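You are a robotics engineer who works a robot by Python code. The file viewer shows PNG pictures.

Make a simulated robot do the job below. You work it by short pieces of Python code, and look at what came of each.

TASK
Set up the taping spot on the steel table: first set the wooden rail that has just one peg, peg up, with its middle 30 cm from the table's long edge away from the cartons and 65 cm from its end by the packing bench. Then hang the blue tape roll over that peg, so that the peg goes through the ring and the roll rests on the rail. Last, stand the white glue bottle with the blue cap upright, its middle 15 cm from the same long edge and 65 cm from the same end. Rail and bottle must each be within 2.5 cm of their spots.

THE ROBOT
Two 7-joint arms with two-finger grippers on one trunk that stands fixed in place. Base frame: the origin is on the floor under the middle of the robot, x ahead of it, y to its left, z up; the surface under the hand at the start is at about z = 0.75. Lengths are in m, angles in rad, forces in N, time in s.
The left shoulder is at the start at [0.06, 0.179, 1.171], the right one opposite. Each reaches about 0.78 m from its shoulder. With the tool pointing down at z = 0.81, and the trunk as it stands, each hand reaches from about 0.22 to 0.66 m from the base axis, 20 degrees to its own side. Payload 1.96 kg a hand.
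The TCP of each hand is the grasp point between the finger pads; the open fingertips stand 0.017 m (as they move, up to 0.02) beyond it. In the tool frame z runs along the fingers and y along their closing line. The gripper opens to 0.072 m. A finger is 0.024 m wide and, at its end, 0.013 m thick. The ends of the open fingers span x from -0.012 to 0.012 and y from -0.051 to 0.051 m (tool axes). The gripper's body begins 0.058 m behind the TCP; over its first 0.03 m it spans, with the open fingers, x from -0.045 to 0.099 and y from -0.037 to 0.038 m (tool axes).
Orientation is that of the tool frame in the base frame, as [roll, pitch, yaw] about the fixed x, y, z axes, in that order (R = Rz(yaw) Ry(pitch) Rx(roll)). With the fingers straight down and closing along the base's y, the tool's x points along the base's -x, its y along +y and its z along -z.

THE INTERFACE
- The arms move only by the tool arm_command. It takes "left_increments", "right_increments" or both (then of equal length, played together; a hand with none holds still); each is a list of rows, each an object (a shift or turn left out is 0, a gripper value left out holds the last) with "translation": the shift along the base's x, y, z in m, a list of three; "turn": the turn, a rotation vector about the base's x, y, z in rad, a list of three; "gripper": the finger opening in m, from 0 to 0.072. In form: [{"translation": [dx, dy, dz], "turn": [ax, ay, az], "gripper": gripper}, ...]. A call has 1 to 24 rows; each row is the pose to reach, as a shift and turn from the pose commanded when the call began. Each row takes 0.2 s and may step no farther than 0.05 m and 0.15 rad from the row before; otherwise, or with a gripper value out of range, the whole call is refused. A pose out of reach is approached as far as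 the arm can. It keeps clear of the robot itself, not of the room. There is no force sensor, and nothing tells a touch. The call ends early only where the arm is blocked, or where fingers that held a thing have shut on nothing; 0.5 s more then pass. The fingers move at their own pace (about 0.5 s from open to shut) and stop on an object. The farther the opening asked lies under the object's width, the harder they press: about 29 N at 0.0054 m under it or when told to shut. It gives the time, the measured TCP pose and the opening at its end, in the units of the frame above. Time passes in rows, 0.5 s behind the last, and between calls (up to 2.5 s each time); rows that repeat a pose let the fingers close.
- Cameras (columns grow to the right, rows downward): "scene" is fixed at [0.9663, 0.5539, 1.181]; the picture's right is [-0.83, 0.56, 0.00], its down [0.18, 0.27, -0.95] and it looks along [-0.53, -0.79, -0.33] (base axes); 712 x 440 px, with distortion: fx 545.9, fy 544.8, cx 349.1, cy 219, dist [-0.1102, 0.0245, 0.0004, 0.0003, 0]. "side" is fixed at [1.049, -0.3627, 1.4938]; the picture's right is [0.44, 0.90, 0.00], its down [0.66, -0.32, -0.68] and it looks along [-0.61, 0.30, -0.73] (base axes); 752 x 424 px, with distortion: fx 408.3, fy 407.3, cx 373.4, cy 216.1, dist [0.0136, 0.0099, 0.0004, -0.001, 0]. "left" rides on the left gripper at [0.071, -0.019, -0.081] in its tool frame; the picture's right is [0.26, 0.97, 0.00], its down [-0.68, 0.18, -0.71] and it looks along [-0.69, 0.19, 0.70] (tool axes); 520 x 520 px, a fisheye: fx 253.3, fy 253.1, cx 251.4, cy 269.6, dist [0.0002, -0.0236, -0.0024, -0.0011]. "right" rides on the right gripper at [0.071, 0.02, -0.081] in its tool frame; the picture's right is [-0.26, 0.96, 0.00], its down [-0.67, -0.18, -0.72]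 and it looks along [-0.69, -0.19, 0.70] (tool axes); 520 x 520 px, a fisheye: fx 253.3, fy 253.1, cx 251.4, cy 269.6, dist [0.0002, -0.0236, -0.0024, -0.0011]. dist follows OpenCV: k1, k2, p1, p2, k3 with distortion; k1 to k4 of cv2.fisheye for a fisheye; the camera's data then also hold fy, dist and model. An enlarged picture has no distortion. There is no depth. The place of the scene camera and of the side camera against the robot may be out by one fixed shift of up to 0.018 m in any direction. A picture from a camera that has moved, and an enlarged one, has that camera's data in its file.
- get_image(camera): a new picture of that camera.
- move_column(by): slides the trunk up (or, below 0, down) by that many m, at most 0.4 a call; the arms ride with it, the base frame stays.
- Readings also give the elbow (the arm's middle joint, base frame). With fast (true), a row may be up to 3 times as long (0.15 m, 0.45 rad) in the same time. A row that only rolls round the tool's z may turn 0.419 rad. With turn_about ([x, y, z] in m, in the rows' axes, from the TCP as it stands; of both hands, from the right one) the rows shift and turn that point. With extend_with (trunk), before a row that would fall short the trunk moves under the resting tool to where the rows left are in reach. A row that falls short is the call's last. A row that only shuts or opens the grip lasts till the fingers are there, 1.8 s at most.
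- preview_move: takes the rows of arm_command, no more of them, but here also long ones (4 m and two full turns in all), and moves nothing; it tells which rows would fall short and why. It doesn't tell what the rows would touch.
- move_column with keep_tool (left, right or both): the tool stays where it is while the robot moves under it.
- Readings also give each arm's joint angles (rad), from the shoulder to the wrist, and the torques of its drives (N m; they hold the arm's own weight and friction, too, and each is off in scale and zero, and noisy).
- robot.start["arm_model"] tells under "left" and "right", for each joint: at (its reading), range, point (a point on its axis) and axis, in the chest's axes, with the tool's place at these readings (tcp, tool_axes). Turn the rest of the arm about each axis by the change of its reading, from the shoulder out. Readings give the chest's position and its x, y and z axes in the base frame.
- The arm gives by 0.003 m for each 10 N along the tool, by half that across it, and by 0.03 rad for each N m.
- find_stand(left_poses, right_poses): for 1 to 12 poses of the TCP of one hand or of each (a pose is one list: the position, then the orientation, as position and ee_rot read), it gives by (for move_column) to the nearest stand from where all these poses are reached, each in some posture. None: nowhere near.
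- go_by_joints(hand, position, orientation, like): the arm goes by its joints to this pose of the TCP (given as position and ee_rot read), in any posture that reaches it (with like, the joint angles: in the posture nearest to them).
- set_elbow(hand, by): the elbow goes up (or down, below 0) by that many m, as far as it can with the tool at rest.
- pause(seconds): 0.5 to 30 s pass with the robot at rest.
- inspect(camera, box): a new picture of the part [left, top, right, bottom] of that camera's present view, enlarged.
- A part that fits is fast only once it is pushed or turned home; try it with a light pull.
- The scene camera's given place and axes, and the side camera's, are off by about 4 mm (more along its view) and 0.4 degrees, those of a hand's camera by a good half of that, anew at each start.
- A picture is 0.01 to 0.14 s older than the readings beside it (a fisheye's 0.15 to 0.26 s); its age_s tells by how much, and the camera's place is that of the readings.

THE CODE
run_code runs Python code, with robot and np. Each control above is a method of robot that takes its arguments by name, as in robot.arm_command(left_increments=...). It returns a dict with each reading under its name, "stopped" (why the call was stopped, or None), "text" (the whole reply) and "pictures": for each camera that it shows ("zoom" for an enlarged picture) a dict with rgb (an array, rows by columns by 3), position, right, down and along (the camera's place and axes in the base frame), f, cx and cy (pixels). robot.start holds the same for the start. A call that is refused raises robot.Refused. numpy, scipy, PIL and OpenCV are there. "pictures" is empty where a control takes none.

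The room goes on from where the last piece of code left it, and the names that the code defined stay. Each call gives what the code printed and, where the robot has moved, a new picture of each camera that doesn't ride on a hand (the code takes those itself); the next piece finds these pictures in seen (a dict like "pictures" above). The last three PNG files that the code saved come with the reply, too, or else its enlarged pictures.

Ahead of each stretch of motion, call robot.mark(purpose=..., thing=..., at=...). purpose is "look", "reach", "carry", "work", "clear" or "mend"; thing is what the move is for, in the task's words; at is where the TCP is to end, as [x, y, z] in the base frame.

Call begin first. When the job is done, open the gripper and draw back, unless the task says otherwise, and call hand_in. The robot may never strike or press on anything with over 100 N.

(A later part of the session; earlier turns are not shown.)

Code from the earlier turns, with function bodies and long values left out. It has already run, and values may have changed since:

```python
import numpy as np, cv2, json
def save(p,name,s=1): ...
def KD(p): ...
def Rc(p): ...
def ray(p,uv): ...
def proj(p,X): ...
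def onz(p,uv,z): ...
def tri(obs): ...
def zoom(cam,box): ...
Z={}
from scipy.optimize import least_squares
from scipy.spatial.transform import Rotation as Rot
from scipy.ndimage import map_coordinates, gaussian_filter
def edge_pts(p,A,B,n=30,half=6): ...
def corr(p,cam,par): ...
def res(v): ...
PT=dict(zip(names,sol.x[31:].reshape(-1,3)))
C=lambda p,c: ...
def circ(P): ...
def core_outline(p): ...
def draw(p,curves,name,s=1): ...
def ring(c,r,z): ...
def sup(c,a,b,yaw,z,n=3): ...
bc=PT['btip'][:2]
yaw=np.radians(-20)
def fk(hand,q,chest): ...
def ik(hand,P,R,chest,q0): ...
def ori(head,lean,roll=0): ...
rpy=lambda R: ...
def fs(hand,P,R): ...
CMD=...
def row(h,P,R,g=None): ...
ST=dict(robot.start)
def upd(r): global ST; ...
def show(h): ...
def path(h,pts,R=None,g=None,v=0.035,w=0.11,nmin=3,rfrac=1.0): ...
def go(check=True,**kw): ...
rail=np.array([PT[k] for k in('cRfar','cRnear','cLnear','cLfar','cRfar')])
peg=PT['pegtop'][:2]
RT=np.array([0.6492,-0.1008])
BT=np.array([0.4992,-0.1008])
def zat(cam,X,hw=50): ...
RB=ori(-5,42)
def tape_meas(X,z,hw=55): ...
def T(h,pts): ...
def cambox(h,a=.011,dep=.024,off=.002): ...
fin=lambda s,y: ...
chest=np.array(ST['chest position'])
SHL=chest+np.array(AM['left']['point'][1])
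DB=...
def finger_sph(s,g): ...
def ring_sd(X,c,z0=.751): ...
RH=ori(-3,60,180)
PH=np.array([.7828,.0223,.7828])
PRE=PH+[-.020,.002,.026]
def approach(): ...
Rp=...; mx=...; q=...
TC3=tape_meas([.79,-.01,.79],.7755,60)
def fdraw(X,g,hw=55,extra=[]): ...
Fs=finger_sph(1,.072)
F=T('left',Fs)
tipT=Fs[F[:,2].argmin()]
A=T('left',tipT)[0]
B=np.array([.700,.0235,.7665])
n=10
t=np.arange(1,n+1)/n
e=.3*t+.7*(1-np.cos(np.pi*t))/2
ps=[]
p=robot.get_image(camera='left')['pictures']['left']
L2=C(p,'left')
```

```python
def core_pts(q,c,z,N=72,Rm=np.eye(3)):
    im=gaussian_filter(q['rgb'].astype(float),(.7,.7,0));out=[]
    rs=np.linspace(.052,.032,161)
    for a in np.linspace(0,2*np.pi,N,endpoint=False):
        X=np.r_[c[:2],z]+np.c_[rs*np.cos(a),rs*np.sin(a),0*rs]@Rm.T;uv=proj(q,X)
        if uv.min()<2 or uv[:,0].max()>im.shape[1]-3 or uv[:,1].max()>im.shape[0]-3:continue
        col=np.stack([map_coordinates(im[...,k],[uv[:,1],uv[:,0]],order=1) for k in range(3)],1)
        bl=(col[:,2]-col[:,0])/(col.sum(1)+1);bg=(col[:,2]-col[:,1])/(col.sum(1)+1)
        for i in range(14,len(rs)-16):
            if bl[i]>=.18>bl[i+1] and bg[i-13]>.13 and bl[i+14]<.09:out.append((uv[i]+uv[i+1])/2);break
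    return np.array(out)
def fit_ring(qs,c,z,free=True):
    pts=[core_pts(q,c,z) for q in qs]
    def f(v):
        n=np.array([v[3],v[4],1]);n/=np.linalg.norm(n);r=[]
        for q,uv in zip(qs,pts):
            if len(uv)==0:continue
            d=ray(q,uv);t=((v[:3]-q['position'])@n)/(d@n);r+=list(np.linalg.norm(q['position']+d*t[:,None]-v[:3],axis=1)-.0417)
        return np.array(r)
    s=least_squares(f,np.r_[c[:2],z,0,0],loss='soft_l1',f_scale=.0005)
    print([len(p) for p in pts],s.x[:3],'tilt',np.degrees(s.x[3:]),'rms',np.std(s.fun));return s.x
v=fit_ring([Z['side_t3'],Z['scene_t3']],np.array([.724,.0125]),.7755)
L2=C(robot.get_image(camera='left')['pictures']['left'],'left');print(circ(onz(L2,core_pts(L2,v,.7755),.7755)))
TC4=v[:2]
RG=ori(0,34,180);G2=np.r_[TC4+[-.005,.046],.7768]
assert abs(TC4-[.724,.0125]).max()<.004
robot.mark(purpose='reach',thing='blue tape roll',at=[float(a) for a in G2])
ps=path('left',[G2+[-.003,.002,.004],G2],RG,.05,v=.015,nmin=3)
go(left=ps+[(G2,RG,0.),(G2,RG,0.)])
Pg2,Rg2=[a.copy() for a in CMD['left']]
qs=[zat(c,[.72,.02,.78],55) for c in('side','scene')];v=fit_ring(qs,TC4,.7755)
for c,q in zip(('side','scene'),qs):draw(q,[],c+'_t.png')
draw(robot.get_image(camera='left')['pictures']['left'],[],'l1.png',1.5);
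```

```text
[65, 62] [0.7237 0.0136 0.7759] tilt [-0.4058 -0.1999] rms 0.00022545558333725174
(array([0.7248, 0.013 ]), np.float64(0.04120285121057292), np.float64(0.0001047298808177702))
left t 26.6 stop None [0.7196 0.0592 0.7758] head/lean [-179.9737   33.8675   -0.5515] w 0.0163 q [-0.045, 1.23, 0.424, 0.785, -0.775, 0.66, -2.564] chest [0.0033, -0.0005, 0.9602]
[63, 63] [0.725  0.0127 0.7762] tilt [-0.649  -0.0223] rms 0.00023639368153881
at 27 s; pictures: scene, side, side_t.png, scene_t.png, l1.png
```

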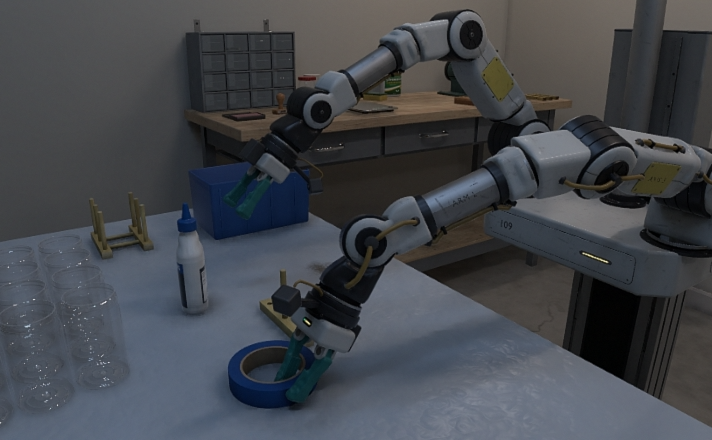

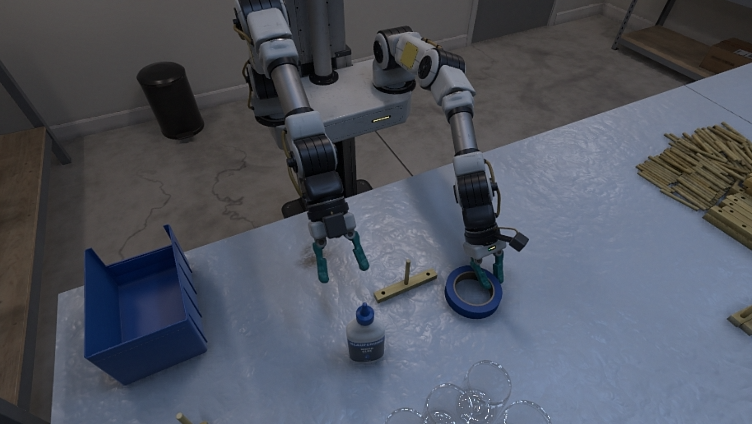

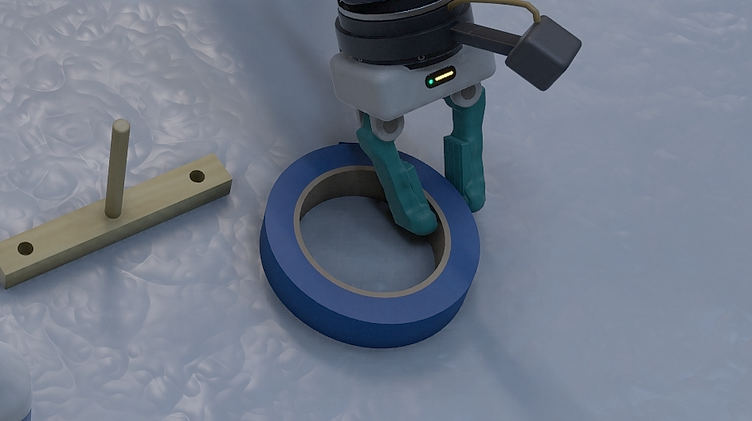

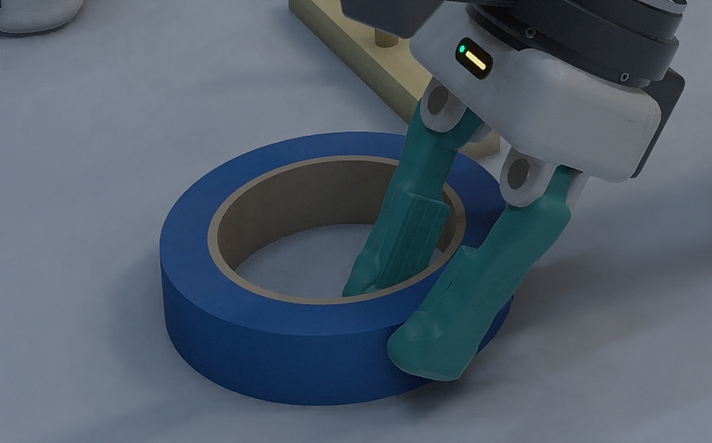

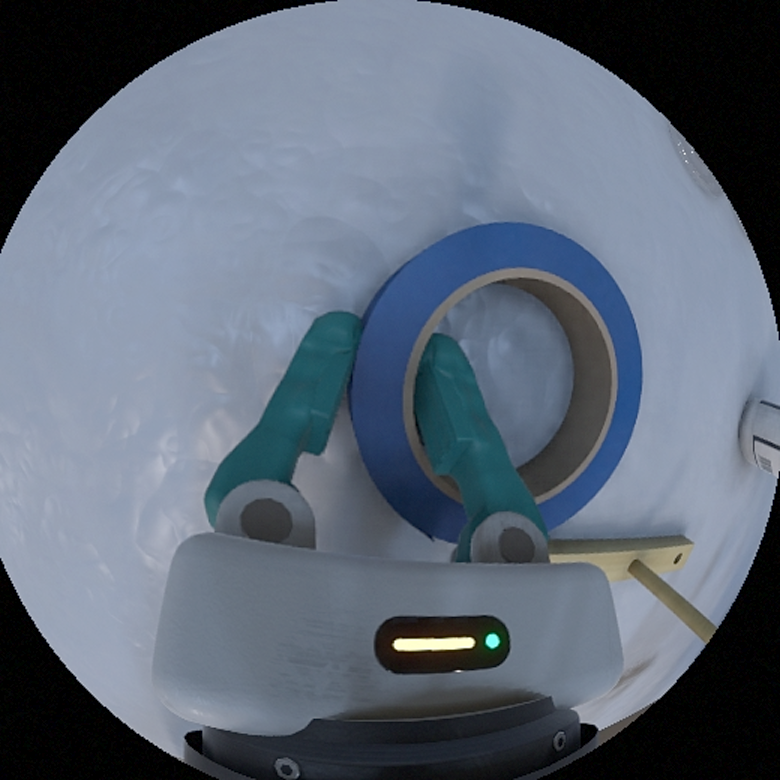

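```python
ringT=Rg2.T@(v[:3]-Pg2)
pegX,_=tri([(Z['scene_rail2'],(353.5,113)),(Z['side_rail2'],(380.5,163.5))]);print(pegX,_)
E2=np.r_[pegX[:2]+[0,.006],.7755+.0145]-Rg2@ringT
robot.mark(purpose='carry',thing='blue tape roll',at=[float(a) for a in E2])
go(left=path('left',[Pg2+[-.005,0,.09],Pg2+[-.04,-.04,.115]],Rg2,None,v=.03))
X=T('left',ringT)[0];print(X)
qs=[zat(c,X+[-.01,-.02,-.03],70) for c in('side','scene')];v=fit_ring(qs,X,X[2])
for c,q in zip(('side','scene'),qs):draw(q,[pegX],c+'_t.png')
draw(C(robot.get_image(camera='left')['pictures']['left'],'left'),[pegX],'l1.png',1.5);
```

```text
[ 0.6497 -0.1014  0.8436] [2.929570020875212e-05, 2.9295700208895863e-05]
left t 28.3 stop None [0.6774 0.0185 0.8913] head/lean [-179.9737   33.8675   -0.5515] w 0.0163 q [-0.07, 0.894, 0.454, 1.028, -0.74, 0.787, -2.473] chest [0.0033, -0.0006, 0.9602]
[ 0.6828 -0.028   0.8917]
[63, 52] [ 0.684  -0.0273  0.8925] tilt [-0.4643  0.0935] rms 0.00023027775956012398
at 28 s; pictures: scene, side, side_t.png, scene_t.png, l1.png
```

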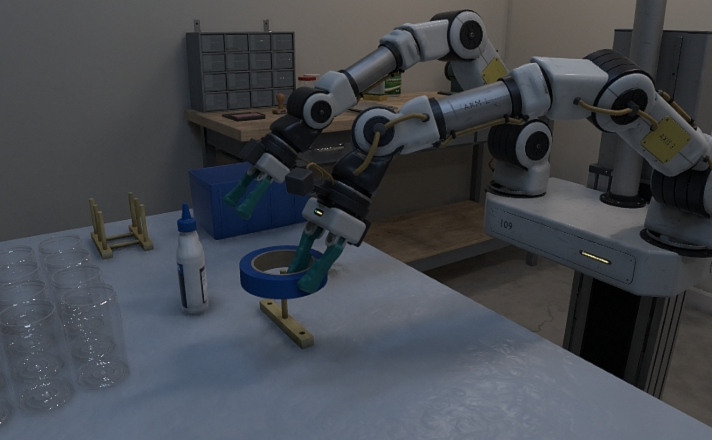

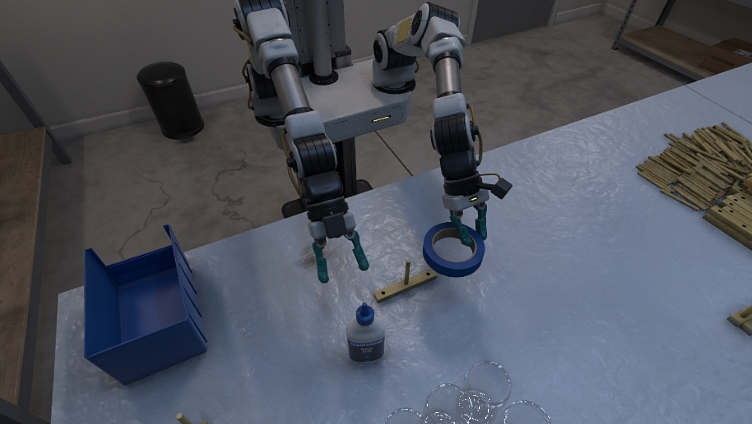

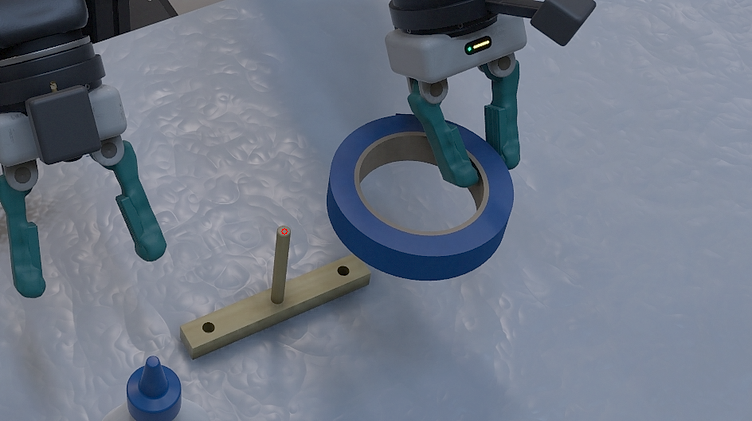

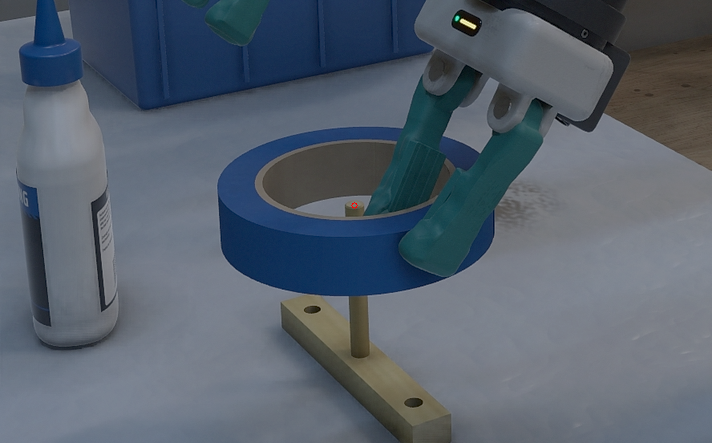

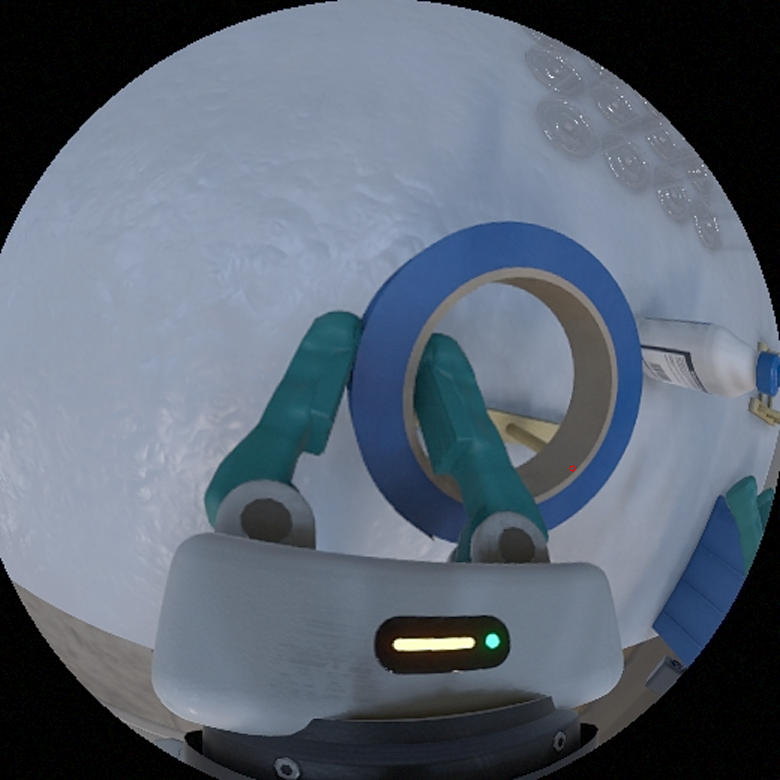

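```python
P,R=CMD['left'];ringT=R.T@(v[:3]-P)
E2=np.r_[pegX[:2]+[0,.006],.776+.0145]-R@ringT;print(E2)
top=np.r_[E2[:2],P[2]]
ps=path('left',[top,top,E2+[0,0,.009]],R,None,v=.028)
for a in ps:print(a[0]-E2)
go(left=ps)
X=T('left',ringT)[0];print(X)
qs=[zat(c,X+[0,0,.01],60) for c in('side','scene')];v=fit_ring(qs,X,X[2])
for c,q in zip(('side','scene'),qs):draw(q,[pegX],c+'_t.png')
draw(C(robot.get_image(camera='left')['pictures']['left'],'left'),[pegX],'l1.png',1.5);
```

```text
[ 0.643  -0.0496  0.7893]
[0.0288 0.057  0.102 ]
[0.0207 0.0411 0.1017]
[0.011  0.0217 0.099 ]
[0.0027 0.0054 0.0847]
[0.0005 0.0009 0.0612]
[0.0001 0.0001 0.0393]
[0.     0.     0.0214]
[0.    0.    0.009]
left t 30.3 stop None [ 0.6436 -0.0502  0.7991] head/lean [-179.889    34.0957   -0.5026] w 0.0163 q [-0.269, 0.984, 0.311, 1.145, -0.873, 0.628, -2.15] chest [0.0032, -0.0008, 0.9602]
[ 0.6503 -0.096   0.8004]
[63, 56] [ 0.6492 -0.0954  0.7991] tilt [-0.5043  0.0318] rms 0.0002276615674706157
at 30 s; pictures: scene, side, side_t.png, scene_t.png, l1.png
```

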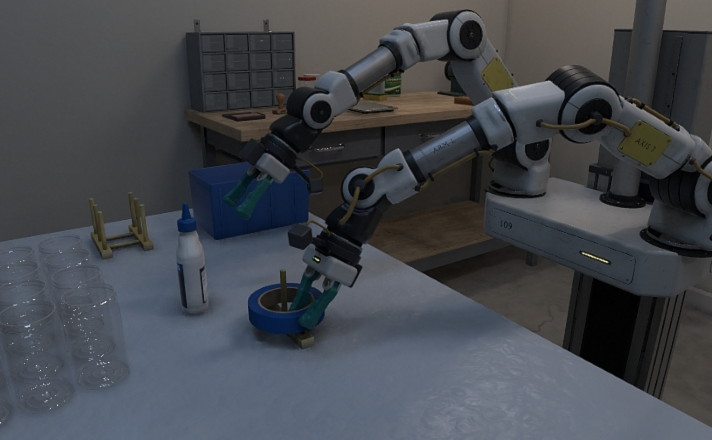

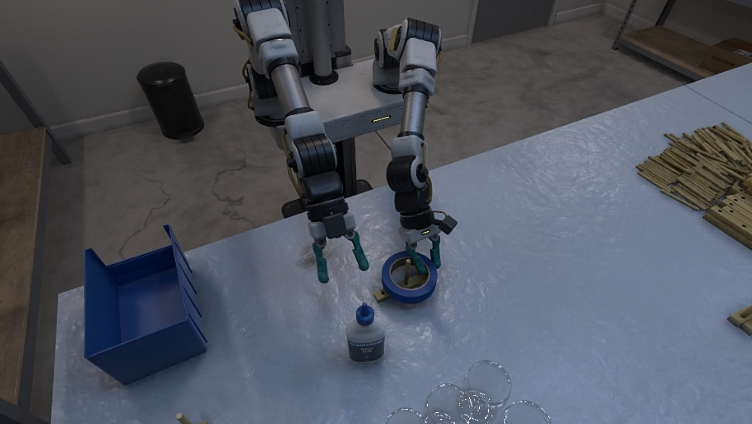

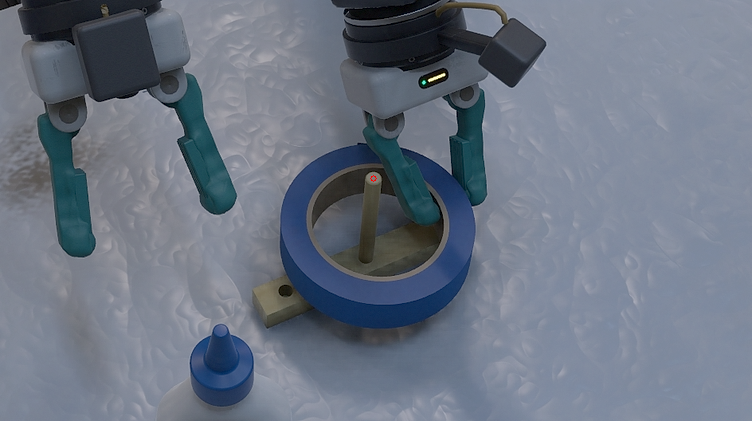

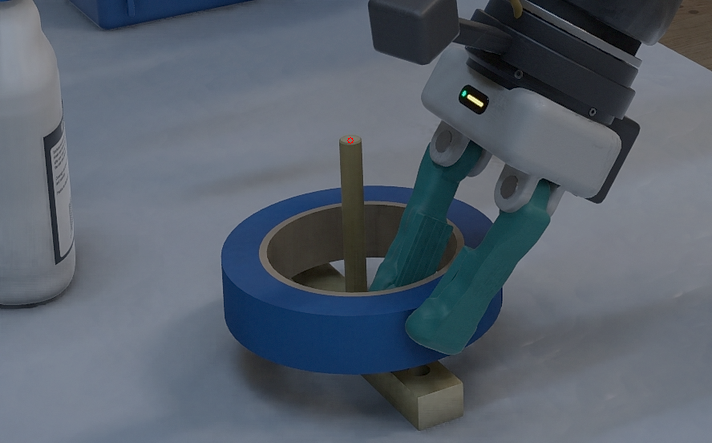

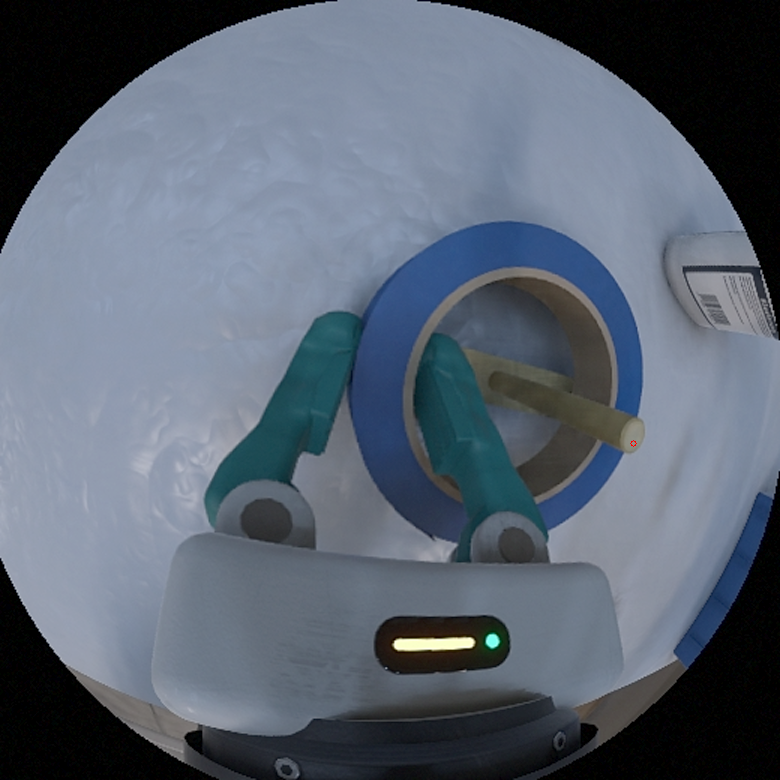

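```python
P,R=CMD['left'];E2=P+[.0004,0,-.0094]
go(left=path('left',[E2],R,None,nmin=3))
P,R=CMD['left'];PARK=np.array([.58,.13,.91])
if abs(P[2]-.790)<.0016:
    robot.mark(purpose='clear',thing='blue tape roll',at=[float(a) for a in PARK])
    pp=path('left',[P+[0,0,.06],P+[-.005,0,.115],PARK],R,.042,v=.035)
    for a in pp:print(a[0]-P)
    go(left=[(P,R,.042),(P,R,.042)]+pp)
qs=[zat(c,[.65,-.095,.8],60) for c in('side','scene')];v=fit_ring(qs,v,.79)
for c,q in zip(('side','scene'),qs):draw(q,[pegX],c+'_t.png')
zb=C(zoom('right',[190,70,360,300]),'right');draw(zb,[ring(bc,.0148,z) for z in(.8845,.8985)]+[PT['btip']],'zb.png',1.5);
```

```text
left t 31.3 stop None [ 0.644  -0.0495  0.7912] head/lean [-179.8248   34.0977   -0.5975] w 0.0163 q [-0.274, 1.0, 0.3, 1.143, -0.881, 0.614, -2.136] chest [0.0029, -0.0008, 0.9602]
[-0.0002  0.0001  0.0162]
[-0.0012  0.0019  0.0384]
[-0.005   0.0101  0.0642]
[-0.0127  0.0298  0.0867]
[-0.0228  0.0577  0.1014]
[-0.0333  0.0879  0.1099]
[-0.0432  0.1171  0.1147]
[-0.0519  0.143   0.1172]
[-0.0589  0.1641  0.1183]
[-0.064   0.1795  0.1188]
left t 35.1 stop None [0.5804 0.1295 0.9089] head/lean [-179.8693   34.3226   -0.3593] w 0.0424 q [0.302, 0.412, 0.508, 1.754, -0.592, 0.482, -2.578] chest [0.0028, -0.0003, 0.9602]
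[72, 70] [ 0.6498 -0.0953  0.791 ] tilt [-0.0944 -0.1231] rms 0.0001632793874184249
at 35 s; pictures: scene, side, side_t.png, scene_t.png, zb.png
```

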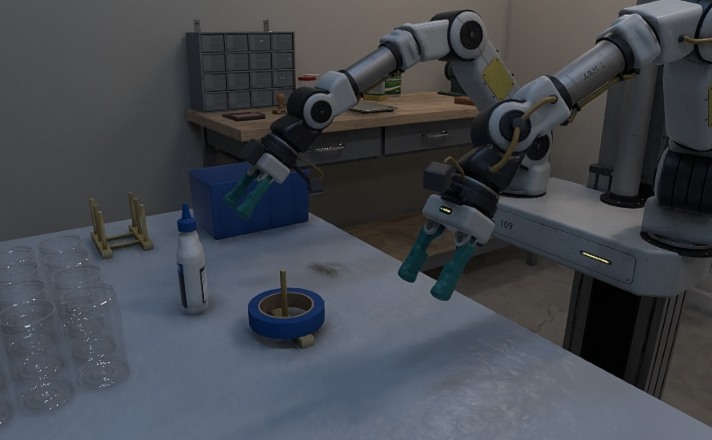

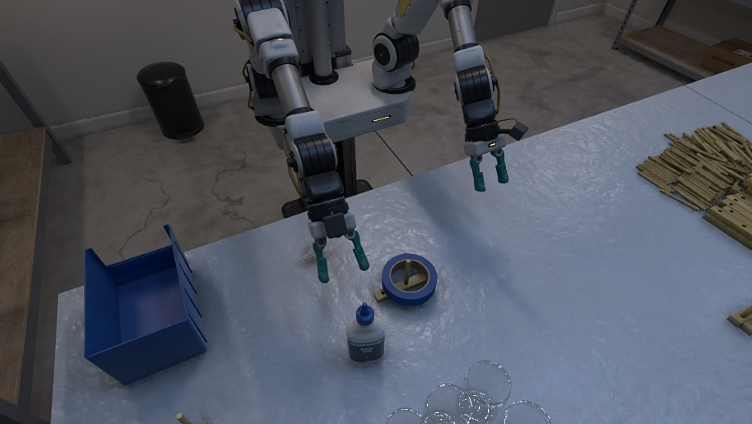

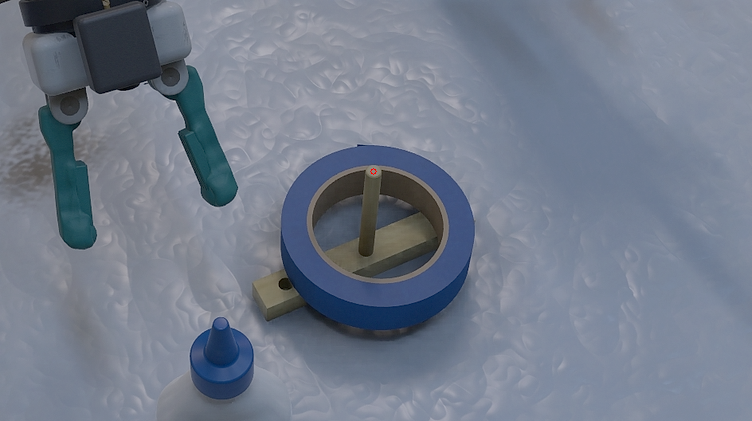

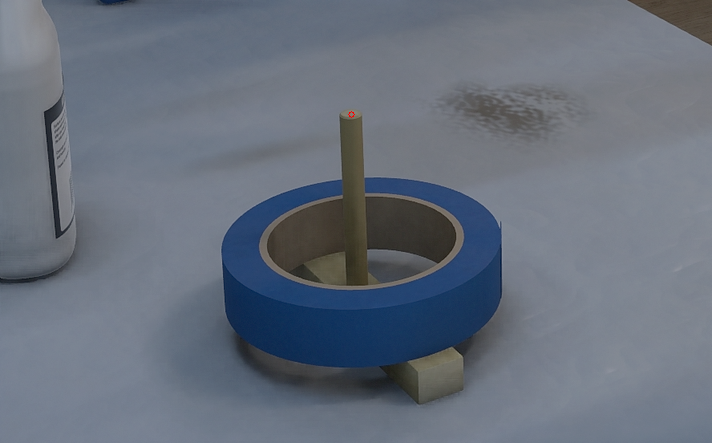

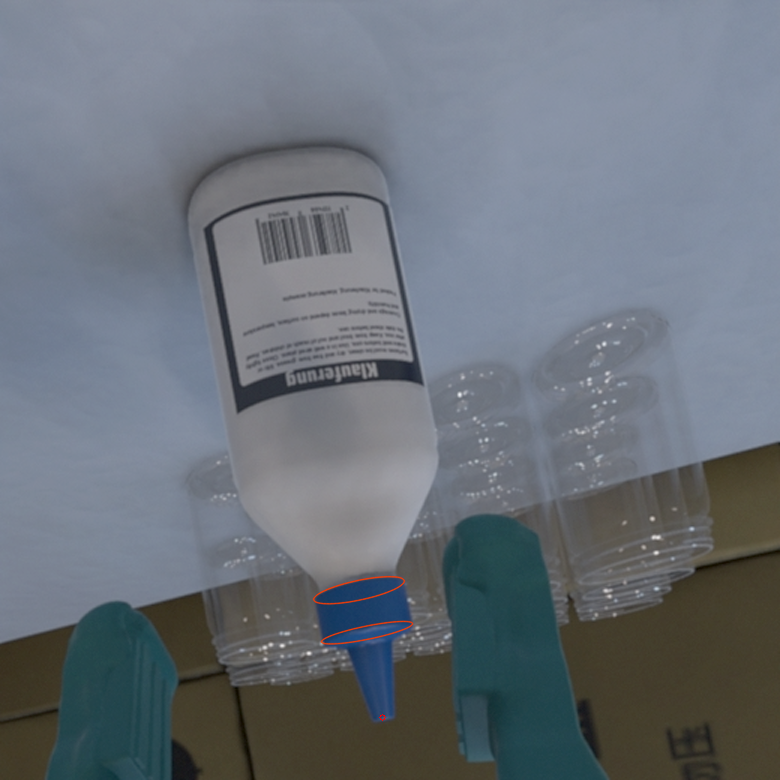

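```python
G3=np.r_[bc,.8915]-.007*RB[:,2];print(G3)
robot.mark(purpose='reach',thing='white glue bottle with the blue cap',at=[float(a) for a in G3])
go(right=path('right',[G3],RB,.055,v=.025)+[(G3,RB,.055),(G3,RB,0.02)])
Pg3,Rg3=[a.copy() for a in CMD['right']]
for c in('side','scene'):draw(zat(c,np.r_[bc,.86],65),[ring(bc,.0148,.8845)],c+'_t.png')
zb=C(zoom('right',[170,70,340,330]),'right');draw(zb,[ring(bc,.0148,z) for z in(.8845,.8985)]+[PT['btip']],'zb.png',1.5);
```

```text
[ 0.7392 -0.2361  0.8967]
right t 37.5 stop None [ 0.7388 -0.2356  0.8974] head/lean [-5.0149 41.9979  0.0678] w 0.0299 q [0.127, 0.967, 0.096, 0.867, -0.127, 0.578, 0.065] chest [0.0031, -0.0002, 0.9602]
at 38 s; pictures: scene, side, side_t.png, scene_t.png, zb.png
```

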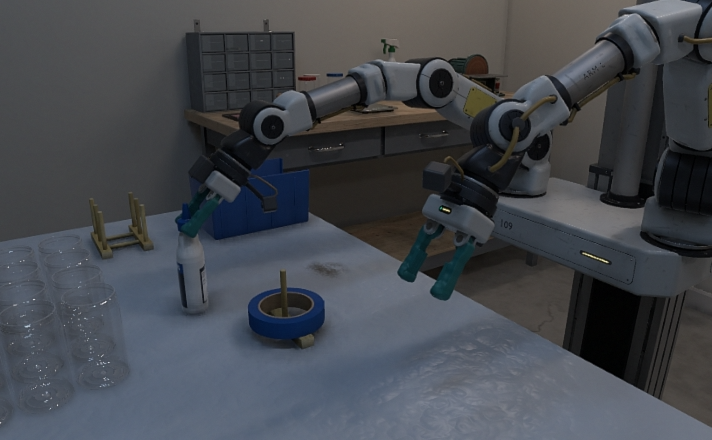

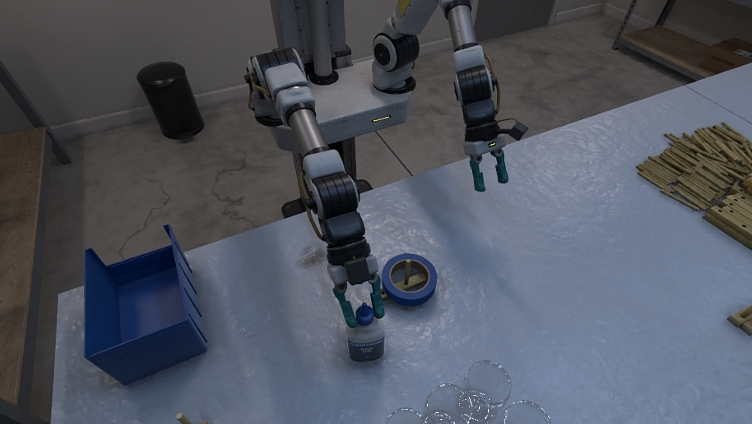

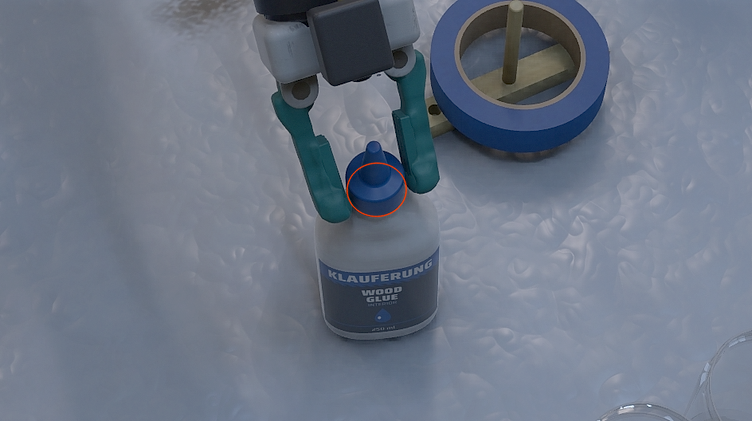

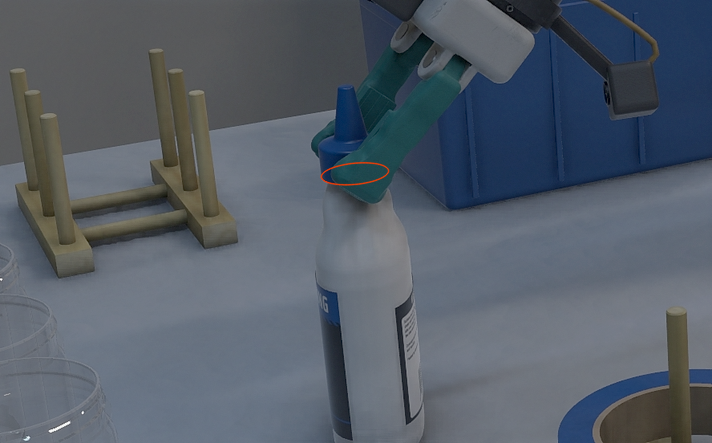

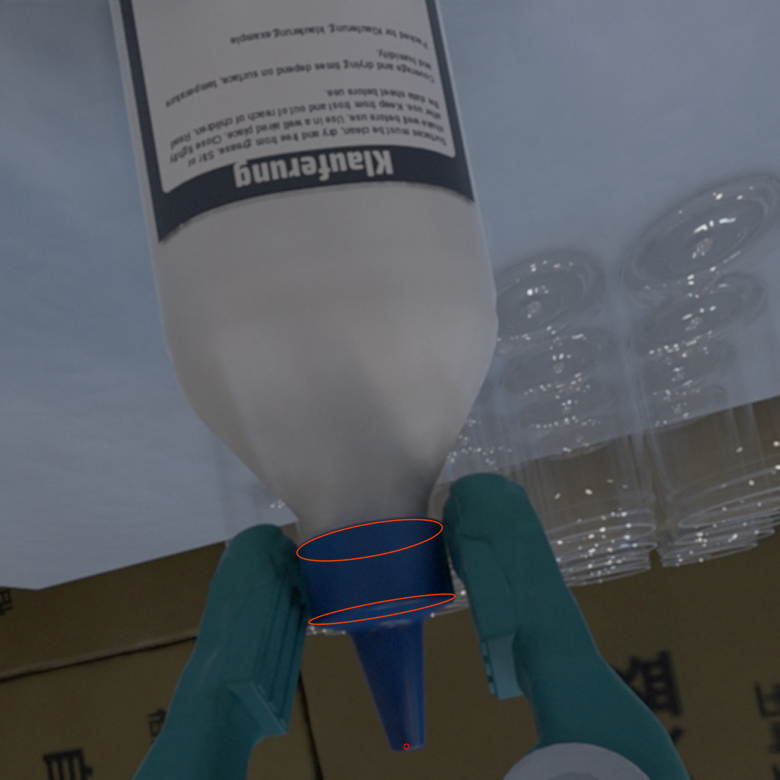

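```python
Ry=Rot.from_euler('z',17,degrees=True).as_matrix();RE=Ry@Rg3
capT=Rg3.T@(np.r_[bc,.8915]-Pg3);E3=np.r_[BT,.8915]-RE@capT;print(E3)
robot.mark(purpose='carry',thing='white glue bottle with the blue cap',at=[float(a) for a in E3])
ps=path('right',[Pg3+[0,0,.08],[.60,-.27,.96],[.48,-.24,.96],E3+[0,0,.06],E3+[0,0,.012]],RE,None,v=.03)
for a in ps:print(a[0],round(np.linalg.norm((a[0]+a[1]@capT)[:2]-v[:2]),3))
go(right=ps)
loc=lambda X:T('right',(np.atleast_2d(X)-Pg3)@Rg3)
cur=[loc(sup(bc,.021,.033,yaw,.757)),loc(ring(bc,.0148,.8845)),loc(PT['btip'])]
for c in('side','scene'):draw(zat(c,np.r_[BT,.85],65),cur,c+'_t.png')
zb=C(zoom('right',[170,70,340,330]),'right');draw(zb,cur,'zb.png',1.5);print(loc(np.r_[bc,.751]))
```

```text
[ 0.4941 -0.1014  0.8974]
[ 0.7373 -0.2359  0.9097] 0.169
[ 0.7308 -0.2373  0.9237] 0.167
[ 0.7175 -0.2395  0.9362] 0.162
[ 0.6986 -0.2417  0.9455] 0.157
[ 0.6761 -0.243   0.9518] 0.151
[ 0.6511 -0.2425  0.9559] 0.148
[ 0.6245 -0.2396  0.9583] 0.146
[ 0.5976 -0.2336  0.9592] 0.146
[ 0.5714 -0.2239  0.9589] 0.148
[ 0.5476 -0.2101  0.9575] 0.15
[ 0.5275 -0.1925  0.955 ] 0.152
[ 0.5124 -0.1725  0.9513] 0.153
[ 0.5023 -0.1519  0.9464] 0.153
[ 0.4966 -0.1326  0.9399] 0.153
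[ 0.4942 -0.1163  0.9317] 0.152
[ 0.4939 -0.1051  0.9211] 0.151
[ 0.4941 -0.1014  0.9094] 0.151
right t 41.4 stop None [ 0.4959 -0.1014  0.9085] head/lean [11.8712 41.9409 -0.1531] w 0.0299 q [0.326, 0.082, 0.506, 2.21, -0.124, 0.127, 0.073] chest [0.0026, -0.0009, 0.9607]
[[ 0.501  -0.1014  0.7621]]
at 41 s; pictures: scene, side, side_t.png, scene_t.png, zb.png
```

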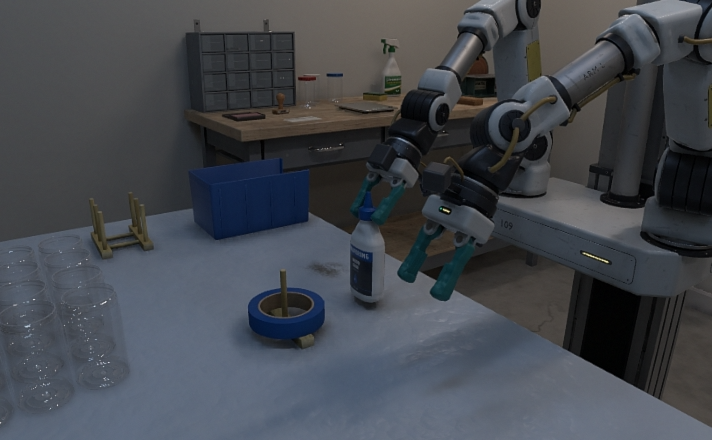

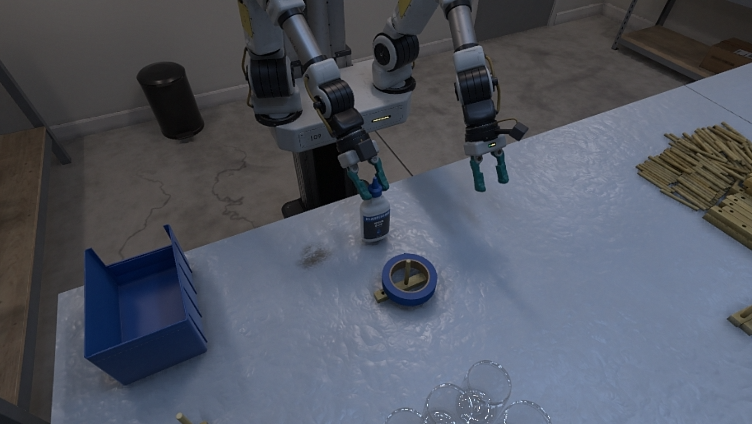

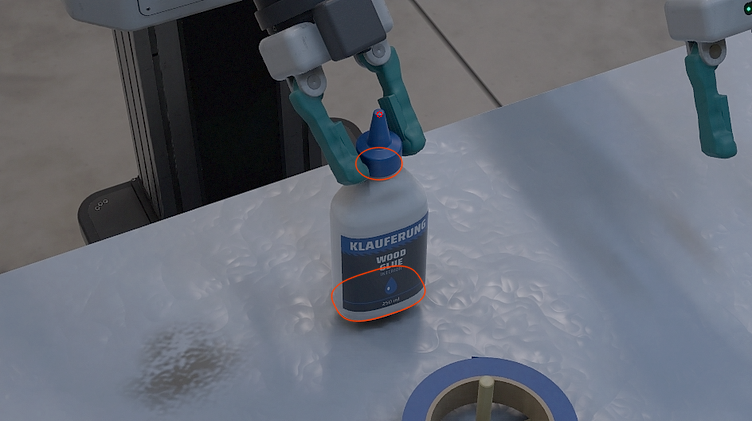

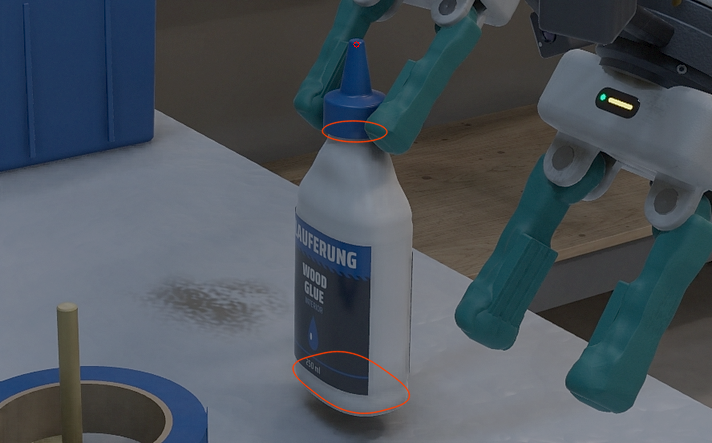

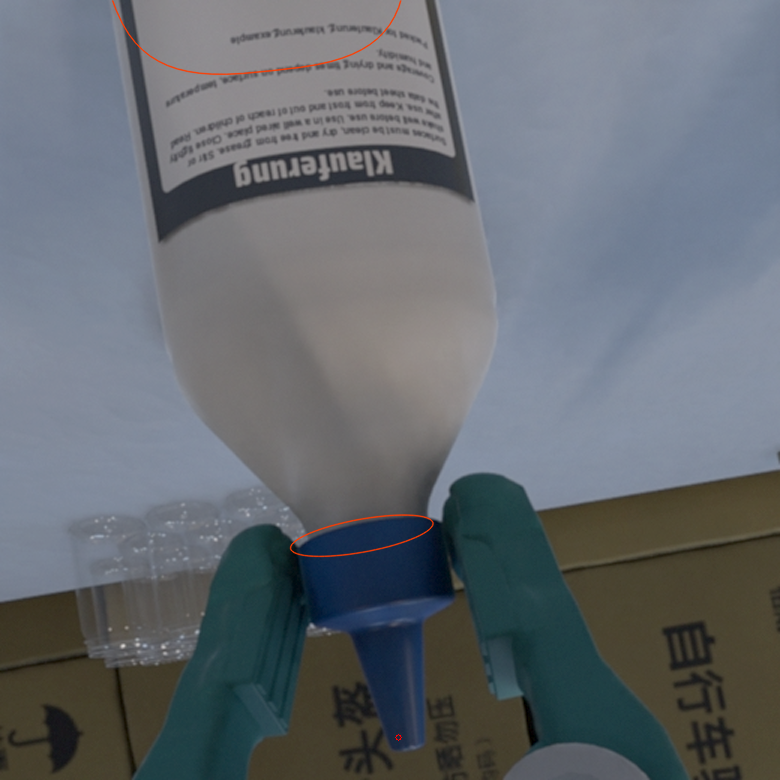

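```python
P,R=CMD['right']
go(right=path('right',[P+[-.001,0,-.0125]],R,None,nmin=4))
cur=[sup(loc(np.r_[bc,.751])[0],.021,.033,yaw+np.radians(17),.757),np.r_[loc(PT['btip'])[0][:2],PT['btip'][2]]]
for c in('side','scene'):draw(zat(c,np.r_[BT,.84],60),cur,c+'_t.png')
print(ST['right_joint torques'])
```

```text
right t 42.6 stop None [ 0.4933 -0.1009  0.8971] head/lean [11.8712 41.9409 -0.1531] w 0.0299 q [0.246, 0.106, 0.428, 2.225, -0.215, 0.086, 0.162] chest [0.0025, -0.0009, 0.9607]
[0.04, -8.61, 0.57, -5.41, -0.07, -0.99, 0.05]
at 43 s; pictures: scene, side, side_t.png, scene_t.png
```

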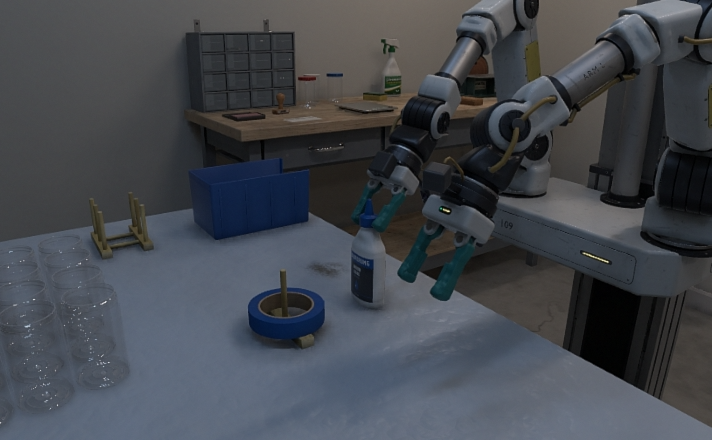

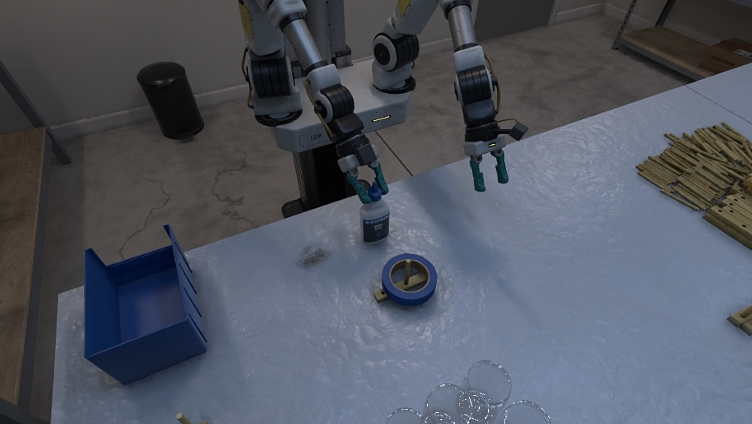

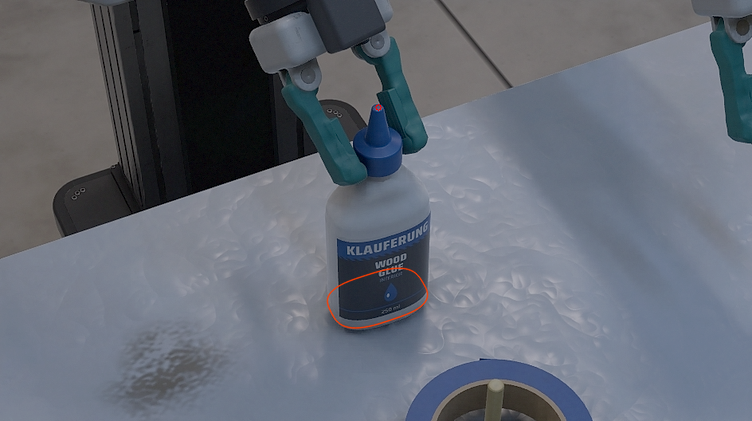

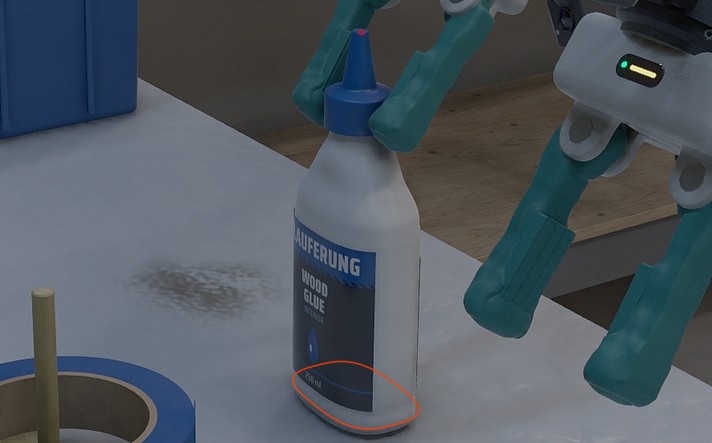

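```python
P,R=CMD['right'];END=np.array([.465,-.16,1.02])
robot.mark(purpose='clear',thing='white glue bottle with the blue cap',at=[float(a) for a in END])
pp=path('right',[P+[-.015,-.003,.06],P+[-.025,-.005,.11],END],R,.072,v=.035)
go(right=[(P,R,.072)]+pp)
Zf={c:zat(c,np.r_[BT,.84],60) for c in('side','scene')}
cur=[sup(BT,.021,.033,yaw+np.radians(17),.757),np.r_[BT,PT['btip'][2]]]
for c in Zf:draw(Zf[c],cur,c+'_t.png')
qs=[zat(c,[.65,-.095,.8],60) for c in('side','scene')];v=fit_ring(qs,v,.79)
d=np.r_[RT-peg,0]
draw(qs[1],[rail+d,np.r_[RT,.844]],'fin.png');
```

```text
right t 45.1 stop None [ 0.4668 -0.1596  1.0174] head/lean [12.2724 42.227  -0.0251] w 0.0715 q [0.492, -0.244, 0.407, 2.138, 0.538, 0.565, -0.634] chest [0.0021, -0.0009, 0.9607]
[72, 70] [ 0.6498 -0.0953  0.791 ] tilt [-0.0916 -0.1095] rms 0.00016044473271906214
at 45 s; pictures: scene, side, side_t.png, scene_t.png, fin.png
```

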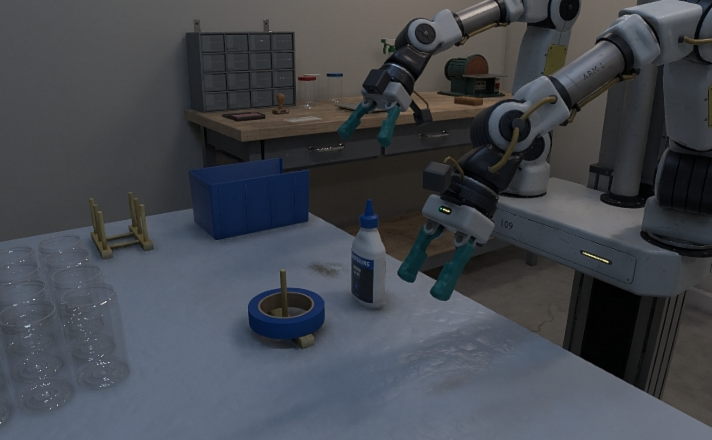

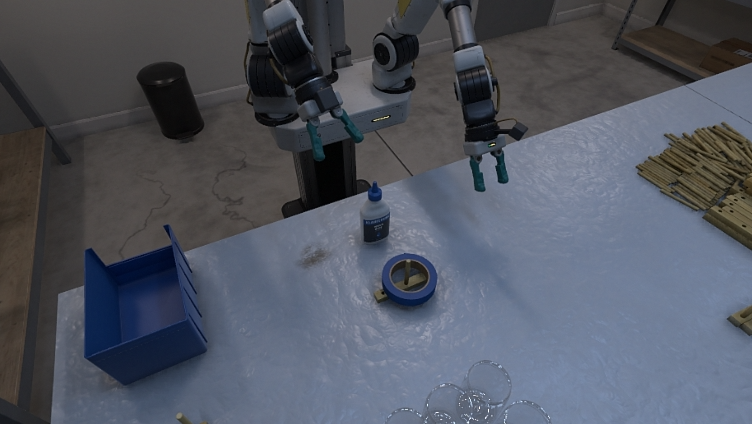

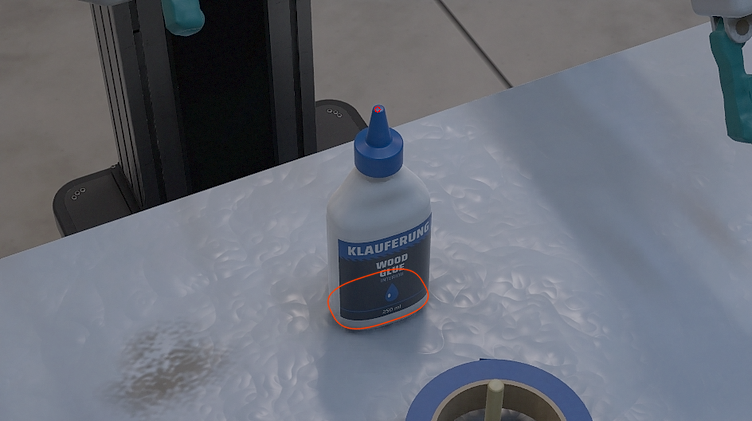

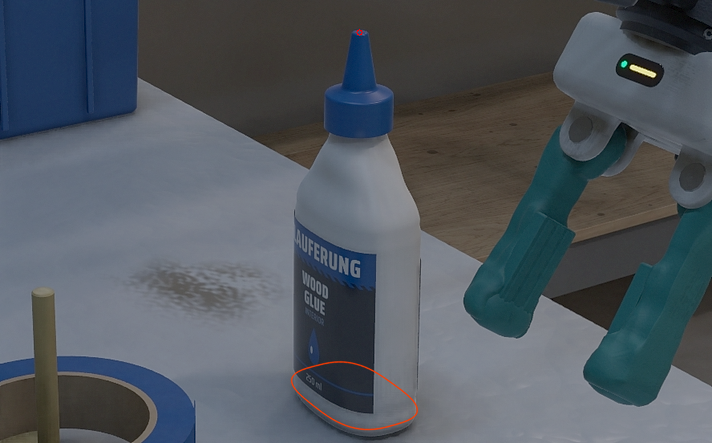

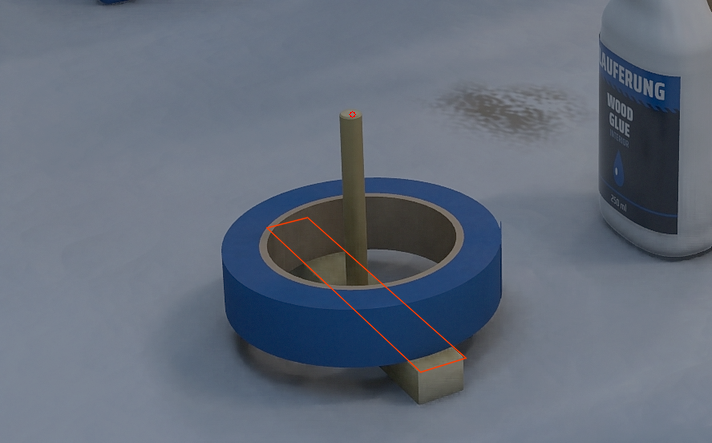

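```python
Xb,r=tri([(Zf['side'],(378.5,108.5)),(Zf['scene'],(360.5,32.5))])
Xp,r2=tri([(qs[0],(373.5,171.5)),(qs[1],(351,114.5))])
for n,X in(('bottle',Xb),('rail',Xp)):print(n,X,'from long edge',round(X[0]-.3492,4),'from end',round(X[1]+.7508,4))
```

```text
bottle [ 0.499  -0.1     0.9258] from long edge 0.1498 from end 0.6508
rail [ 0.6497 -0.1013  0.8434] from long edge 0.3005 from end 0.6495
at 45 s; pictures: none, as the robot has not moved
```

Request:
hand_in()

```text
Handed in.
```

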